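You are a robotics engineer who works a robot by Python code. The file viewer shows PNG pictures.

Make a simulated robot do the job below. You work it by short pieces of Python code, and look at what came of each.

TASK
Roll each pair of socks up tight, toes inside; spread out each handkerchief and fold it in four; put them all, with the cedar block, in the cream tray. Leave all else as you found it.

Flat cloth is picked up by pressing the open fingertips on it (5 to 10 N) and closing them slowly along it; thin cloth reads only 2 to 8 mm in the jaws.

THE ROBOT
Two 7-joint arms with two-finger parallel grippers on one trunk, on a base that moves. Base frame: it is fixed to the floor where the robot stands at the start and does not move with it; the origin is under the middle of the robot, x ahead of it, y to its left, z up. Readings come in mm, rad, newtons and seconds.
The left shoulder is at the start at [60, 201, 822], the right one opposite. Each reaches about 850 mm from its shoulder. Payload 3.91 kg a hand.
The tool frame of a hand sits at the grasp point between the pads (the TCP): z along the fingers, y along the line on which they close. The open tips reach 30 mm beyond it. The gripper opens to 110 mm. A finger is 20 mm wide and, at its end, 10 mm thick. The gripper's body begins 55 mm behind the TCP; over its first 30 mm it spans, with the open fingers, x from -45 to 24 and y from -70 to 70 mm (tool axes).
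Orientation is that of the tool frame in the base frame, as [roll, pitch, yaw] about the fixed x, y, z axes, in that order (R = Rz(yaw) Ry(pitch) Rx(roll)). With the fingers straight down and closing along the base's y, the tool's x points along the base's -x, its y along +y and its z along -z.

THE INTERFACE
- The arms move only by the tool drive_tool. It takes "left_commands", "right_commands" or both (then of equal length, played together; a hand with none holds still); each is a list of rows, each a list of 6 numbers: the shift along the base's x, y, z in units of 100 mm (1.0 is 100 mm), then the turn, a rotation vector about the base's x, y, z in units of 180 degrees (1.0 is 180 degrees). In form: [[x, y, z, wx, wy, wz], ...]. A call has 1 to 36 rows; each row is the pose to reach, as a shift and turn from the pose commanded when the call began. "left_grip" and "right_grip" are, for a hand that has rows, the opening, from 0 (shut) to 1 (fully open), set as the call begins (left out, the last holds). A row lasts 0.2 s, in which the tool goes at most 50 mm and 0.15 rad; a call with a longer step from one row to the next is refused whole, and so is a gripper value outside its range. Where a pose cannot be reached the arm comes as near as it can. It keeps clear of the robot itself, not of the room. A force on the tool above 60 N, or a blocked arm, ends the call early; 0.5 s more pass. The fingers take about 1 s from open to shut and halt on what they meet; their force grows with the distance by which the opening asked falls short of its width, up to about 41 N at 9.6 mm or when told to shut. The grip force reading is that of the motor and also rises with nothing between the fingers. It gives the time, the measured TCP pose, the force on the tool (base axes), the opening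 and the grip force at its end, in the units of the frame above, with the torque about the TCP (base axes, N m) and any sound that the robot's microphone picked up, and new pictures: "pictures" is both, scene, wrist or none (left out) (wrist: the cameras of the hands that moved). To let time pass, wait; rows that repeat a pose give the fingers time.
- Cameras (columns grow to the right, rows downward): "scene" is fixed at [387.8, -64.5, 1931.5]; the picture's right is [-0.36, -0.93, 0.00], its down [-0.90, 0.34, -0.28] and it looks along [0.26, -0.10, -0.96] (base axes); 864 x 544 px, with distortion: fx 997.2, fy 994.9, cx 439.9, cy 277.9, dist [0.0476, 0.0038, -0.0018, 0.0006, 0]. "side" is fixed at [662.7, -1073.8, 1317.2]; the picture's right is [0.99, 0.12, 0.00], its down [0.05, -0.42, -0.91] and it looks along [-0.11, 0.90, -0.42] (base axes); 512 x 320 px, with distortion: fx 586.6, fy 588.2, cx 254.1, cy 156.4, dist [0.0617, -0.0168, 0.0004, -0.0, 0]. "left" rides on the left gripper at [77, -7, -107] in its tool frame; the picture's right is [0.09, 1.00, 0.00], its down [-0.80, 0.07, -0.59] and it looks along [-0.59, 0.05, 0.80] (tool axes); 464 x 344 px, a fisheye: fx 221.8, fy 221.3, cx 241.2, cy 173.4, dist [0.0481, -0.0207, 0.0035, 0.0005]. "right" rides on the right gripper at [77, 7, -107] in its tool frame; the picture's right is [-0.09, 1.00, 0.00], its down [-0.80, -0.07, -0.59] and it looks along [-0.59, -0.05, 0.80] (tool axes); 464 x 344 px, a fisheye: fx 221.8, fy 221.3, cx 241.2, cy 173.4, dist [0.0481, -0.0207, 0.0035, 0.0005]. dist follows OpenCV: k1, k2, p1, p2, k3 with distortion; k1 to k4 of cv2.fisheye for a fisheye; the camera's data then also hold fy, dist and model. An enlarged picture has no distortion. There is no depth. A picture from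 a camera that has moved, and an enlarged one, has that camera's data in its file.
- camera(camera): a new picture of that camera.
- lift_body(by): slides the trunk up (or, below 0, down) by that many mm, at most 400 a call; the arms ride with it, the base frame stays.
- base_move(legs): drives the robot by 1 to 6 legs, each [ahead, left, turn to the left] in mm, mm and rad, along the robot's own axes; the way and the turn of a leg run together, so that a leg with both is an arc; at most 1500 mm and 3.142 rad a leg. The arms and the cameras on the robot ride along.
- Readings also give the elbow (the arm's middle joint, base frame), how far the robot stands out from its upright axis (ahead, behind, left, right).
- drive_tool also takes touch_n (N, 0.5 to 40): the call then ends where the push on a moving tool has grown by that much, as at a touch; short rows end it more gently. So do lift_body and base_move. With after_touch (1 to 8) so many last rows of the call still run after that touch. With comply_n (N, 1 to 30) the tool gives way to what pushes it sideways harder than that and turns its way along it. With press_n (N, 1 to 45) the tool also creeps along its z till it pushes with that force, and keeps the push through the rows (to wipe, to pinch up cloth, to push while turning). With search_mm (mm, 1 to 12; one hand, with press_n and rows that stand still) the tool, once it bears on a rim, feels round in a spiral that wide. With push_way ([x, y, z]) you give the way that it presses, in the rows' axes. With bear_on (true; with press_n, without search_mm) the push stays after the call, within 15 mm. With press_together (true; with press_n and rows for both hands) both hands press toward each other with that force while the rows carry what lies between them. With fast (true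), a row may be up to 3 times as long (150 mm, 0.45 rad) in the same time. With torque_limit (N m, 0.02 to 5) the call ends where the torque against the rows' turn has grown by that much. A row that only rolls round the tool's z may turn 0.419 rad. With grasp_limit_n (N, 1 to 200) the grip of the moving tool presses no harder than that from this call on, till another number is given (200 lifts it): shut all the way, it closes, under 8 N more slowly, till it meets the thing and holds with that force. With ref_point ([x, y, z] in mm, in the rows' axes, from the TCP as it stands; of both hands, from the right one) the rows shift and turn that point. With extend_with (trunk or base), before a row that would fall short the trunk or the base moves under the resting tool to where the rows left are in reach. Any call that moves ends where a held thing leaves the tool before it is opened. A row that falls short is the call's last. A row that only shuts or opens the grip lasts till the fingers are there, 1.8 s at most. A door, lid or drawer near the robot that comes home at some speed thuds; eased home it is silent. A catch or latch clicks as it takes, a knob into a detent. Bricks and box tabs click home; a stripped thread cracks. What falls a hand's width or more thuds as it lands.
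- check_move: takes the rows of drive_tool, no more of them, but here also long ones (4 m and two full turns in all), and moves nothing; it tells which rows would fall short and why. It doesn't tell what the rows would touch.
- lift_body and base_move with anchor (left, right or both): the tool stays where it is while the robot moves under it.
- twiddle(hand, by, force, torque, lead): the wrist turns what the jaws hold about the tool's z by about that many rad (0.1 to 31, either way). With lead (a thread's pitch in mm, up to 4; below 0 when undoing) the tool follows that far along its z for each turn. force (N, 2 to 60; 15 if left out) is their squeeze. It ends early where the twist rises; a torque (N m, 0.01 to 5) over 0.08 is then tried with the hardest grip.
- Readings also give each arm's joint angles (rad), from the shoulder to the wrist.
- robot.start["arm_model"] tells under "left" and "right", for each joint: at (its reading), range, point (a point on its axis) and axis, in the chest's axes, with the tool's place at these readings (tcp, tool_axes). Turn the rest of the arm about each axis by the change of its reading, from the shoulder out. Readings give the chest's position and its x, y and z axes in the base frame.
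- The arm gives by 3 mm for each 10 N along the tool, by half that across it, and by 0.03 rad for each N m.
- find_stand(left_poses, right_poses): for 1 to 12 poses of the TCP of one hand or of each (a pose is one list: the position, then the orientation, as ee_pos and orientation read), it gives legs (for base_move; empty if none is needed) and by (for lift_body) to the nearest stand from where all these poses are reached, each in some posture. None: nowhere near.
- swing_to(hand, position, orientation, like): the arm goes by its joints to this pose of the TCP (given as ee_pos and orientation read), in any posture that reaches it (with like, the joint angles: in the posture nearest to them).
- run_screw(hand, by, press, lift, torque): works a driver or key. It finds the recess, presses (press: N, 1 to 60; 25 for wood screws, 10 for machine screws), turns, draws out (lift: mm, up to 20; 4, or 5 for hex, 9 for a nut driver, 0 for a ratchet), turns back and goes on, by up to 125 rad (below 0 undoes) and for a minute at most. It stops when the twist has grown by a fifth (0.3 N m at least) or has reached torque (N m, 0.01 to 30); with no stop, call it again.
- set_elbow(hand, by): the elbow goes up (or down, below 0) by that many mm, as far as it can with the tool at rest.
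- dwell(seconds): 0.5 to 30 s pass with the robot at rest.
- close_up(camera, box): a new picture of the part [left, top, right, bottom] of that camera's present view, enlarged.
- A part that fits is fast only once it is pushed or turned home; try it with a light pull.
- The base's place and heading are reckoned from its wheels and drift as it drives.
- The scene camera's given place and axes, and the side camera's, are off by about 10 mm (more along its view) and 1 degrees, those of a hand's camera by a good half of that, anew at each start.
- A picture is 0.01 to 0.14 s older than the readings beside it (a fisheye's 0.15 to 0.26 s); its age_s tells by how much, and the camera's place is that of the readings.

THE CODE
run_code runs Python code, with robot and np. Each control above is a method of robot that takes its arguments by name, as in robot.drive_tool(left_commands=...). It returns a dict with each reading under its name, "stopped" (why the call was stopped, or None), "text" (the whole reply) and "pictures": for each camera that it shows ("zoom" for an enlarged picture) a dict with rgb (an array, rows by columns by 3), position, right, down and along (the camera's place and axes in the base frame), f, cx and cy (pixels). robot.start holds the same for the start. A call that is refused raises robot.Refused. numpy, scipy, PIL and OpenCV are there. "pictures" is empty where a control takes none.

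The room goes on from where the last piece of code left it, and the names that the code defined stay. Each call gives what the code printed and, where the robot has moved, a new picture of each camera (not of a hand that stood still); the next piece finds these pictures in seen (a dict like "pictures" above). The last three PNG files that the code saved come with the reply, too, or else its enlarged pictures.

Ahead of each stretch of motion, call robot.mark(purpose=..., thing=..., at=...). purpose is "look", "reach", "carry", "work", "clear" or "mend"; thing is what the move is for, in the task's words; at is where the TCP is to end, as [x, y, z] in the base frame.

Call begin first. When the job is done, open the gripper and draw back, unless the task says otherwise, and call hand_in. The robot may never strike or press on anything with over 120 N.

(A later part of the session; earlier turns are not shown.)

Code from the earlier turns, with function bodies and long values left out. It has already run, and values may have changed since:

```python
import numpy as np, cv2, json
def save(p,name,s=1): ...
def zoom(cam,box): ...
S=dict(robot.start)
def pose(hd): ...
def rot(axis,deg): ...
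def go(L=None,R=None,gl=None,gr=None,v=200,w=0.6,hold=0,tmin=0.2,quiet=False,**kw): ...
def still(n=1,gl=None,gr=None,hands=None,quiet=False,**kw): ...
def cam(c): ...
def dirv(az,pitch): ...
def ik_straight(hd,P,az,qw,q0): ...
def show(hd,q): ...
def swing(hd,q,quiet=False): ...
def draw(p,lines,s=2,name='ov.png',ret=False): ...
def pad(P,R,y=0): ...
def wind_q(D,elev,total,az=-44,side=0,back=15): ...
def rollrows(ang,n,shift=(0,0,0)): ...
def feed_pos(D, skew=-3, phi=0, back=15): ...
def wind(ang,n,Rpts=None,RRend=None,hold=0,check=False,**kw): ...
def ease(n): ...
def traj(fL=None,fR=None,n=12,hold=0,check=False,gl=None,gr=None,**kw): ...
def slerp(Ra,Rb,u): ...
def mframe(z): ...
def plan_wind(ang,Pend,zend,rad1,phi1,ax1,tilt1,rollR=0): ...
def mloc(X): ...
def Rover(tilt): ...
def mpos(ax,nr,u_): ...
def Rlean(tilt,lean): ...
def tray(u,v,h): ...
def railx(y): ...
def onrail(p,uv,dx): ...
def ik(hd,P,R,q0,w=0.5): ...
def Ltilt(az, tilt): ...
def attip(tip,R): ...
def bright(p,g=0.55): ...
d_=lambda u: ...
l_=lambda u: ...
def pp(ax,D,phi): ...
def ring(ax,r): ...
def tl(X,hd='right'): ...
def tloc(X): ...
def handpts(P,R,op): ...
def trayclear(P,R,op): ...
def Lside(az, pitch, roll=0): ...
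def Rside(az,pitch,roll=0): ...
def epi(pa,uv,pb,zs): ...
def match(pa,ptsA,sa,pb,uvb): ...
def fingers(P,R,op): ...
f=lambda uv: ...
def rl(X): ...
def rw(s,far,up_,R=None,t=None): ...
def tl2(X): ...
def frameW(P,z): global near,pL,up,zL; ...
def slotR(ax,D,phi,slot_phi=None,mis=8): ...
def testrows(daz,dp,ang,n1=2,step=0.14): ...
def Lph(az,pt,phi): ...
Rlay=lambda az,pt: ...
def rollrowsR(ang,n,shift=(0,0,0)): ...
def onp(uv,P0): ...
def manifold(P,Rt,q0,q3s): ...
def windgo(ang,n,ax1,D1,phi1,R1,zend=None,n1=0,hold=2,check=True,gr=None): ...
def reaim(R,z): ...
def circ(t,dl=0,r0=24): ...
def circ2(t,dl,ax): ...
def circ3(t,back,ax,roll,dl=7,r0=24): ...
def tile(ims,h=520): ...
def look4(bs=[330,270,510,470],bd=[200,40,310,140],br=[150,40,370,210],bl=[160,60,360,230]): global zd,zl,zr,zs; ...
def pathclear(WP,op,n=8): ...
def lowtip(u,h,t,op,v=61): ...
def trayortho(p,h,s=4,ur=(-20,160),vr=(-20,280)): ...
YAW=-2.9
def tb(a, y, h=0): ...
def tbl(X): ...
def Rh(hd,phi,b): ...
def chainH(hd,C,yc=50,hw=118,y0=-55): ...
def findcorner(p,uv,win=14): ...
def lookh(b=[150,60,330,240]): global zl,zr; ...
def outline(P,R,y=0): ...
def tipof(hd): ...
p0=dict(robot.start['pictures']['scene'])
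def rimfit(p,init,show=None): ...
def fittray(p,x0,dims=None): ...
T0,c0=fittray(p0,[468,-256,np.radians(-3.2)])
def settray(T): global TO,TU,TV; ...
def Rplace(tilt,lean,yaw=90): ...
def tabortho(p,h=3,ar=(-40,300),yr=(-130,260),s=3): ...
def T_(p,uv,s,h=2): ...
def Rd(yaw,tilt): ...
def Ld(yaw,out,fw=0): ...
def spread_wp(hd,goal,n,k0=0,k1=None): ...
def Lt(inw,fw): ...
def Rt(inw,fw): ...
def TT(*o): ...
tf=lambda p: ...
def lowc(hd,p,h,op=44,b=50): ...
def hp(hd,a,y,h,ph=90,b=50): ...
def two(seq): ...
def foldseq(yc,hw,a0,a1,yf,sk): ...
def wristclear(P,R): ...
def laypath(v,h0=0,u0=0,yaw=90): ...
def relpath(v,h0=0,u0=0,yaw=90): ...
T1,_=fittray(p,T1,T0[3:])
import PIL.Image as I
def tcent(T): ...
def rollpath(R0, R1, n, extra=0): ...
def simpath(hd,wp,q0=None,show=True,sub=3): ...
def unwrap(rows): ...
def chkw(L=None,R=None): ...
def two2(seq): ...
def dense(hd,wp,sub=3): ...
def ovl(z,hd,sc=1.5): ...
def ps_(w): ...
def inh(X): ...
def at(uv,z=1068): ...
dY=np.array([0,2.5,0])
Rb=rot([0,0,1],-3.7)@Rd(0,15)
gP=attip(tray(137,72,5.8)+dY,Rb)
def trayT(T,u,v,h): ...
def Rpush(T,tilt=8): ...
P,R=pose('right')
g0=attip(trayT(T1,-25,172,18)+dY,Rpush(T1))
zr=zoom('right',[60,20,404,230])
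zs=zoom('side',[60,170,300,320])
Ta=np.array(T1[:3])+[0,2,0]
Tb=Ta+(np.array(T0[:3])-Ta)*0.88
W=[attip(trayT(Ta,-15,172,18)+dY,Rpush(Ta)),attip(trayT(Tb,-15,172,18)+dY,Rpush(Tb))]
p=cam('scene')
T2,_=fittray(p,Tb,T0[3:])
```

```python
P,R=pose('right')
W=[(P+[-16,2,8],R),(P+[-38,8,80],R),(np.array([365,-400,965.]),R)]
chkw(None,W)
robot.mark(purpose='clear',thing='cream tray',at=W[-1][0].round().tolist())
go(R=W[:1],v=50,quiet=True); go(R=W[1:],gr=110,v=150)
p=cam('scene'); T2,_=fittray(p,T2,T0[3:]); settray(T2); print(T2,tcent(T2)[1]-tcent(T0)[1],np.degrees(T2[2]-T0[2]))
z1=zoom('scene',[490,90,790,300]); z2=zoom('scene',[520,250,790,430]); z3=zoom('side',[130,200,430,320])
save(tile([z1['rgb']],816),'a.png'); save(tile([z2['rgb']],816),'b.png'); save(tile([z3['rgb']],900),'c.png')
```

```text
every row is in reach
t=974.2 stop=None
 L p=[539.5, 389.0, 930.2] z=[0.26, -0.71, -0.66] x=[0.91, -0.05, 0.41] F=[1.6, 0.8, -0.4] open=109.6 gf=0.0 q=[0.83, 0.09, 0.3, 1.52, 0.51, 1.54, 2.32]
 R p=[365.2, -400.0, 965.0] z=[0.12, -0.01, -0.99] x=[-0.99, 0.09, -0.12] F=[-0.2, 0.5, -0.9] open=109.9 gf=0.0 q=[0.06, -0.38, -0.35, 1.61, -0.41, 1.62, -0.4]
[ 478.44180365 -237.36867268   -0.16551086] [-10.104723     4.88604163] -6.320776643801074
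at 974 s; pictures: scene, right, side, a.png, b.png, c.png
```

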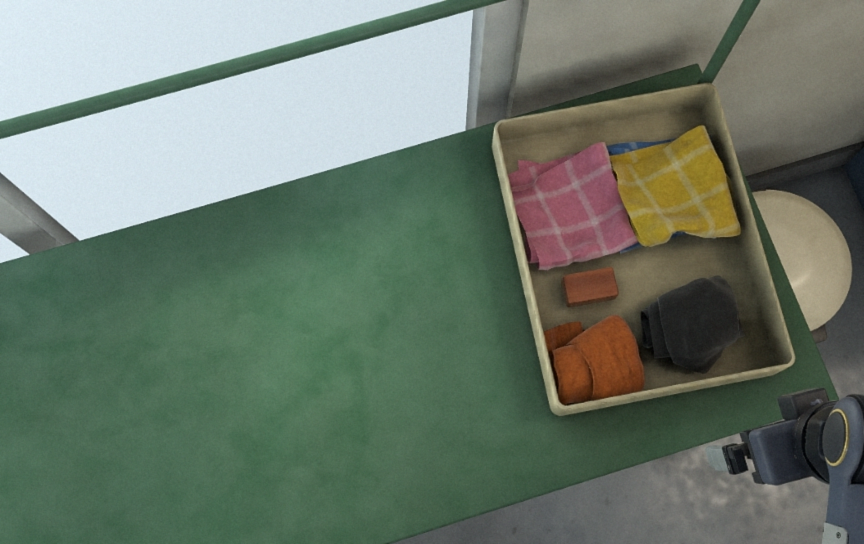

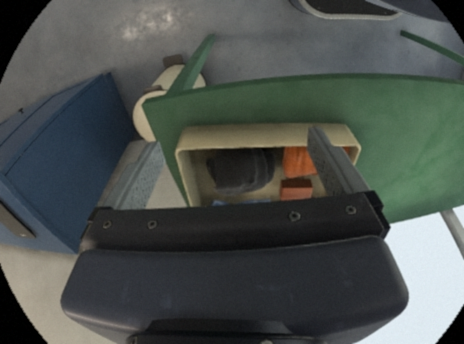

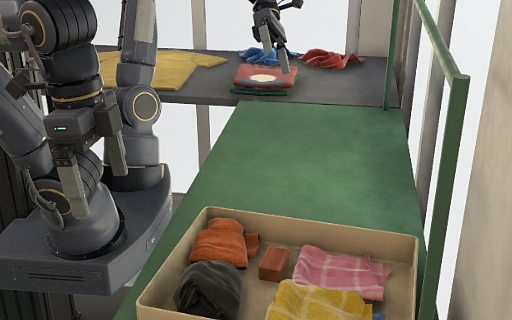

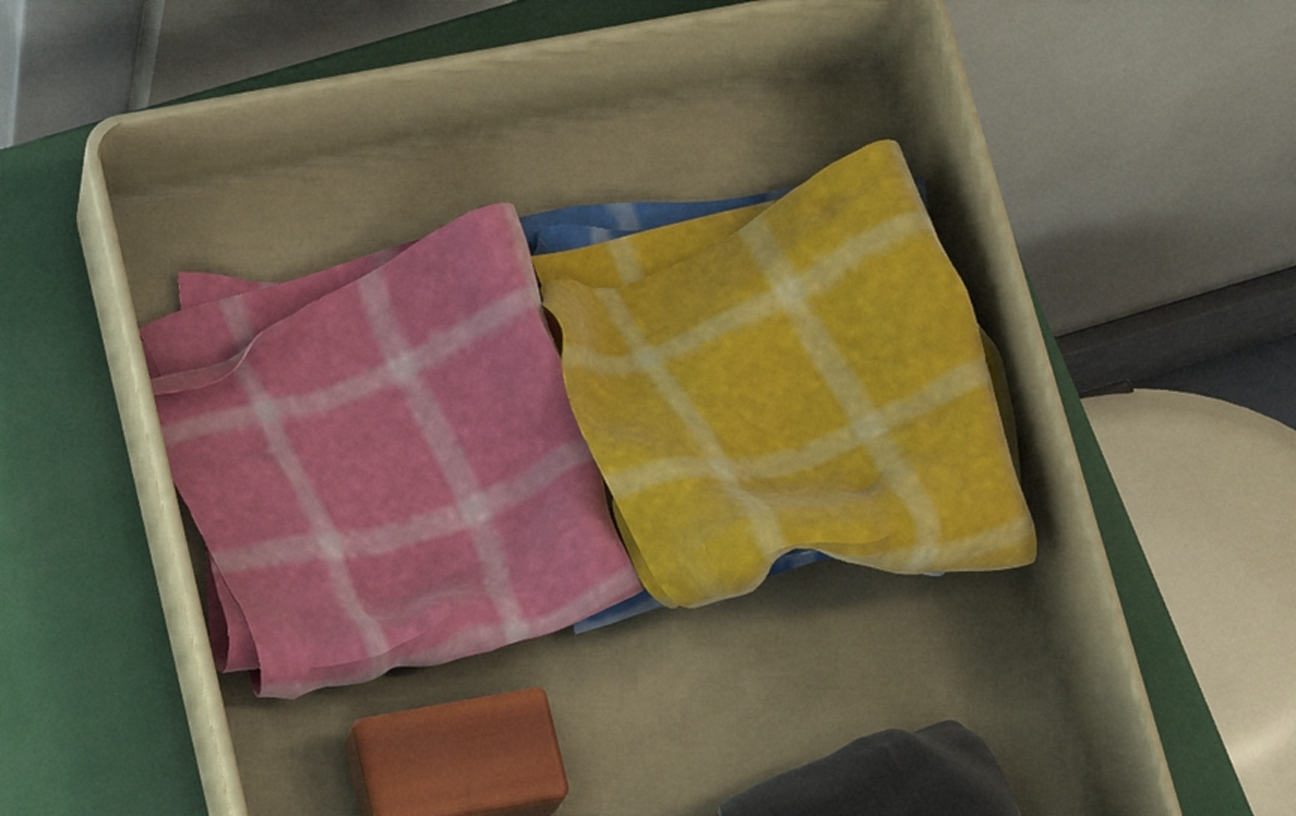

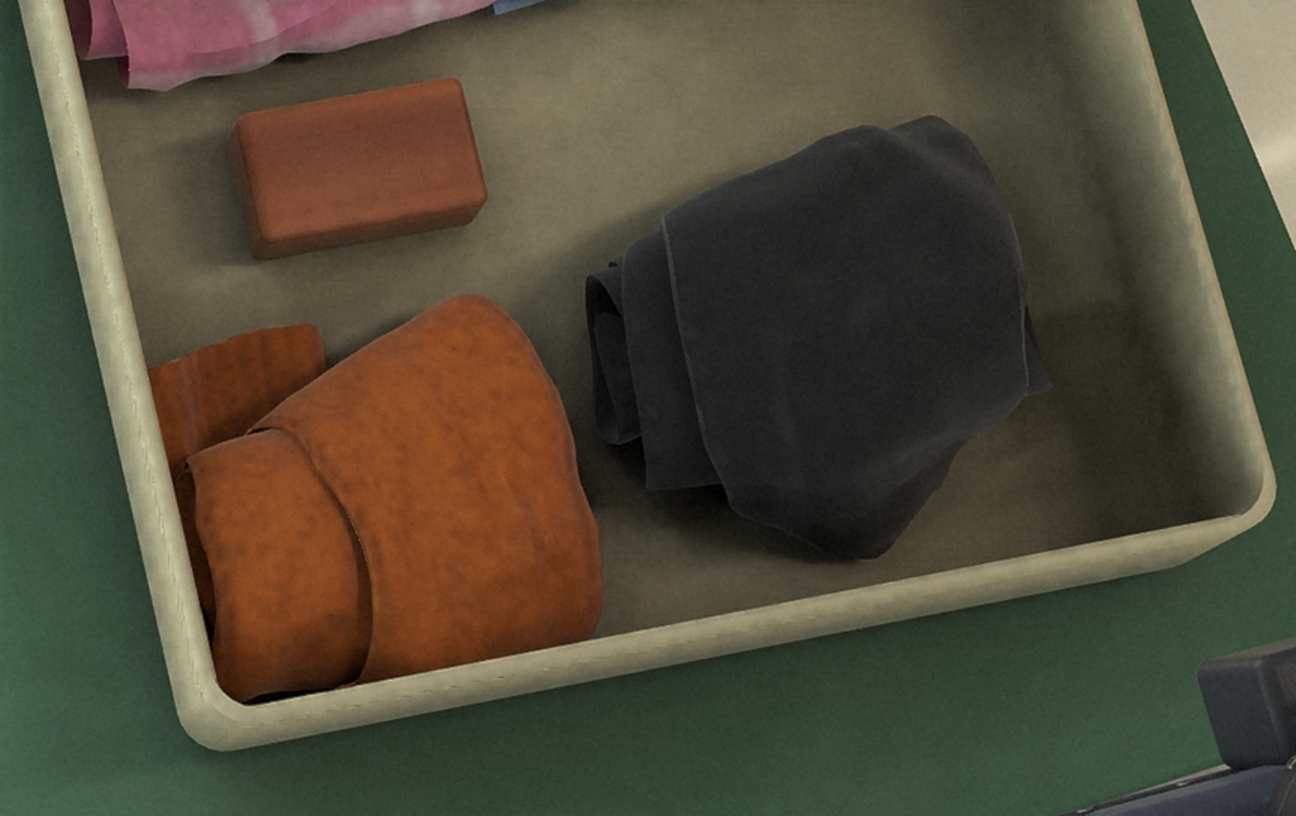

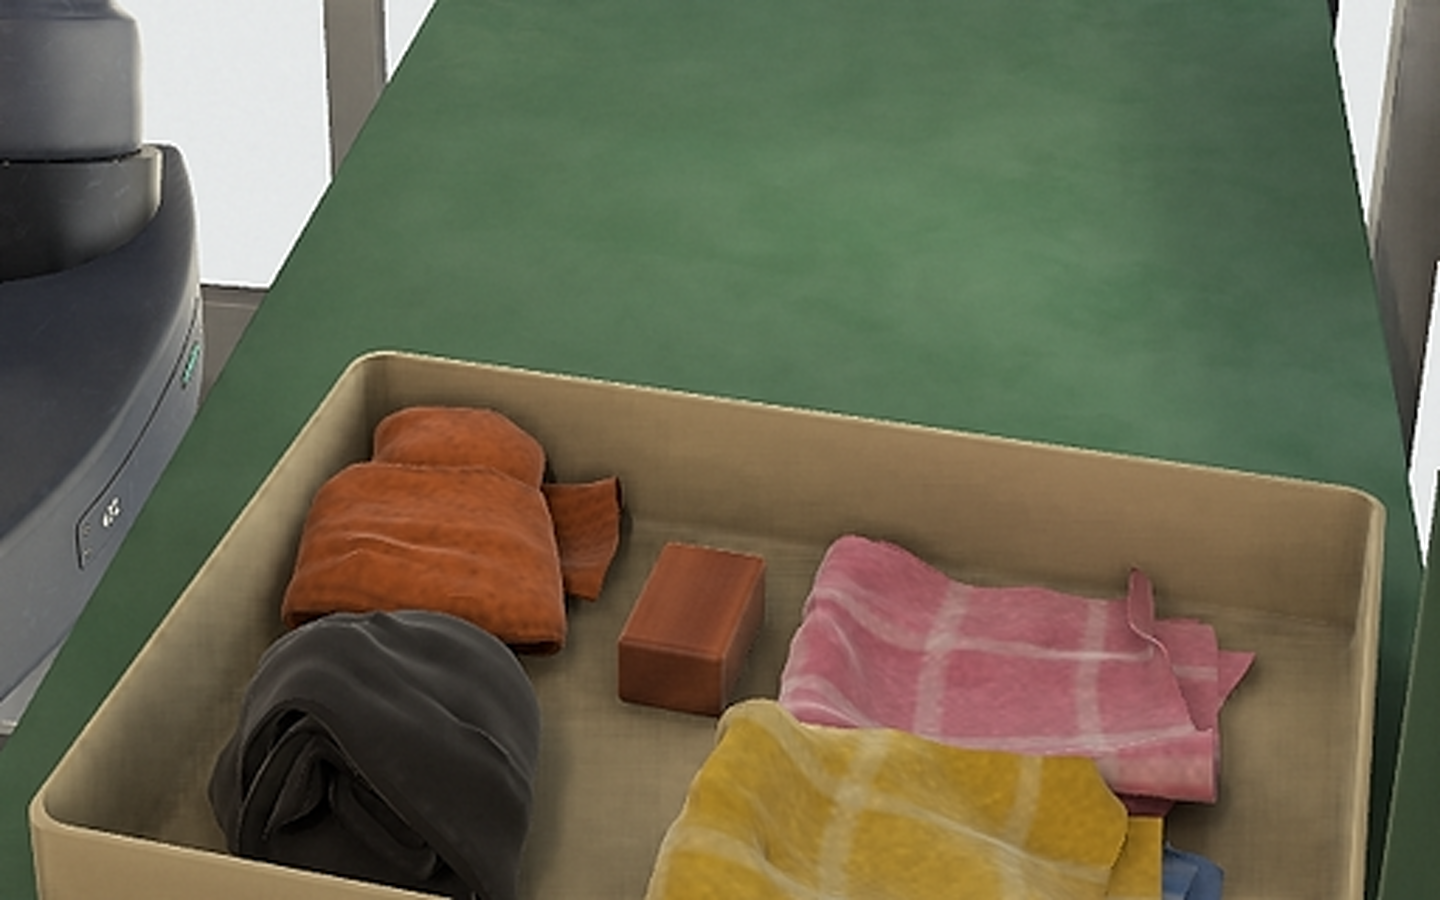

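```python
z1=zoom('side',[60,25,380,110]); ps=cam('side'); pl=cam('left')
s0=robot.start['pictures']['side']['rgb']
save(tile([z1['rgb']],800),'a.png')
I.fromarray(np.vstack([cv2.resize(np.ascontiguousarray(s0[:130]).astype(np.uint8),None,fx=2.5,fy=2.5,interpolation=cv2.INTER_CUBIC),cv2.resize(np.ascontiguousarray(ps['rgb'][:130]).astype(np.uint8),None,fx=2.5,fy=2.5,interpolation=cv2.INTER_CUBIC)])).save('b.png')
save(tile([p0['rgb']],544),'c.png')
```

```text
at 974 s; pictures: a.png, b.png, c.png
```

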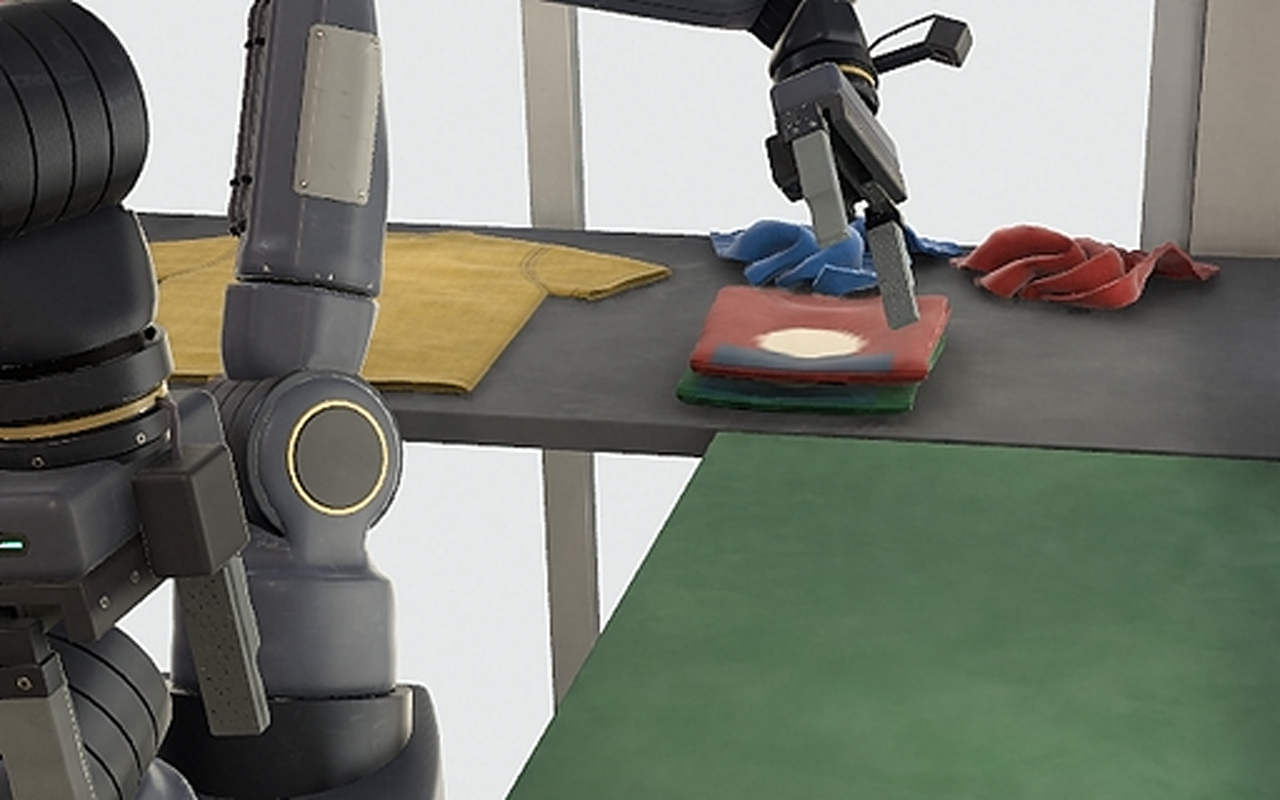

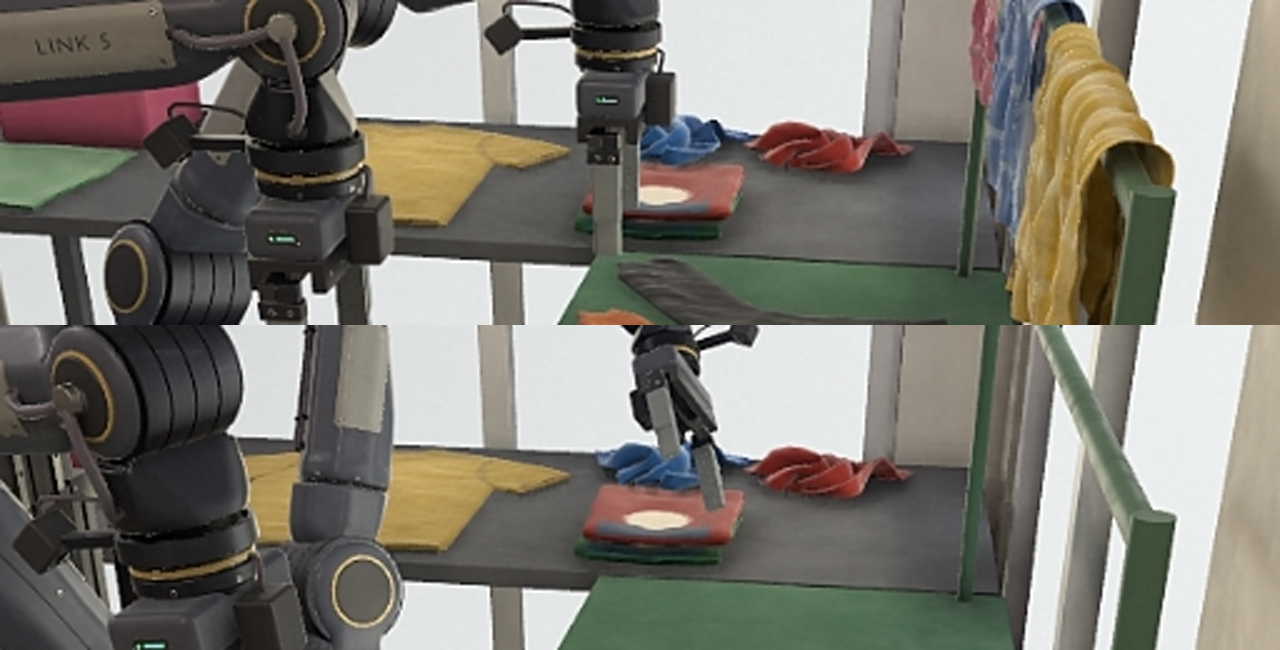

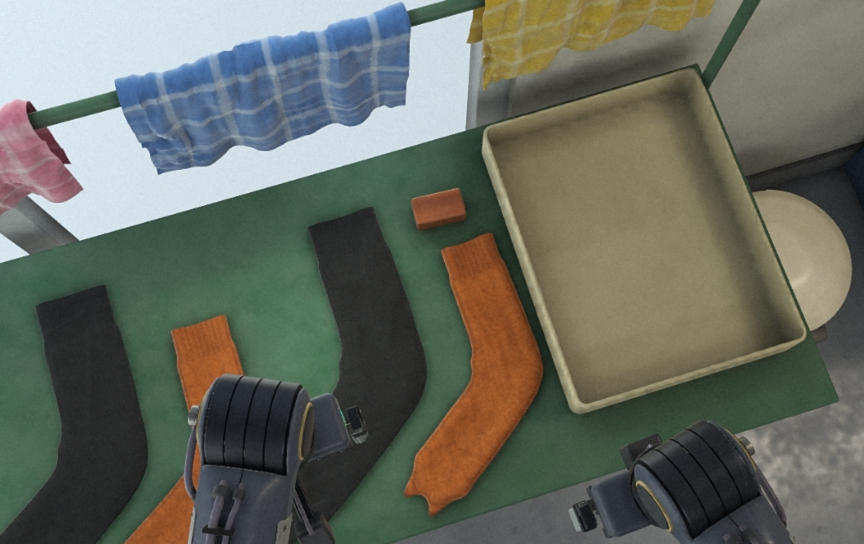

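Request:
hand_in()

```text
Handed in.
```

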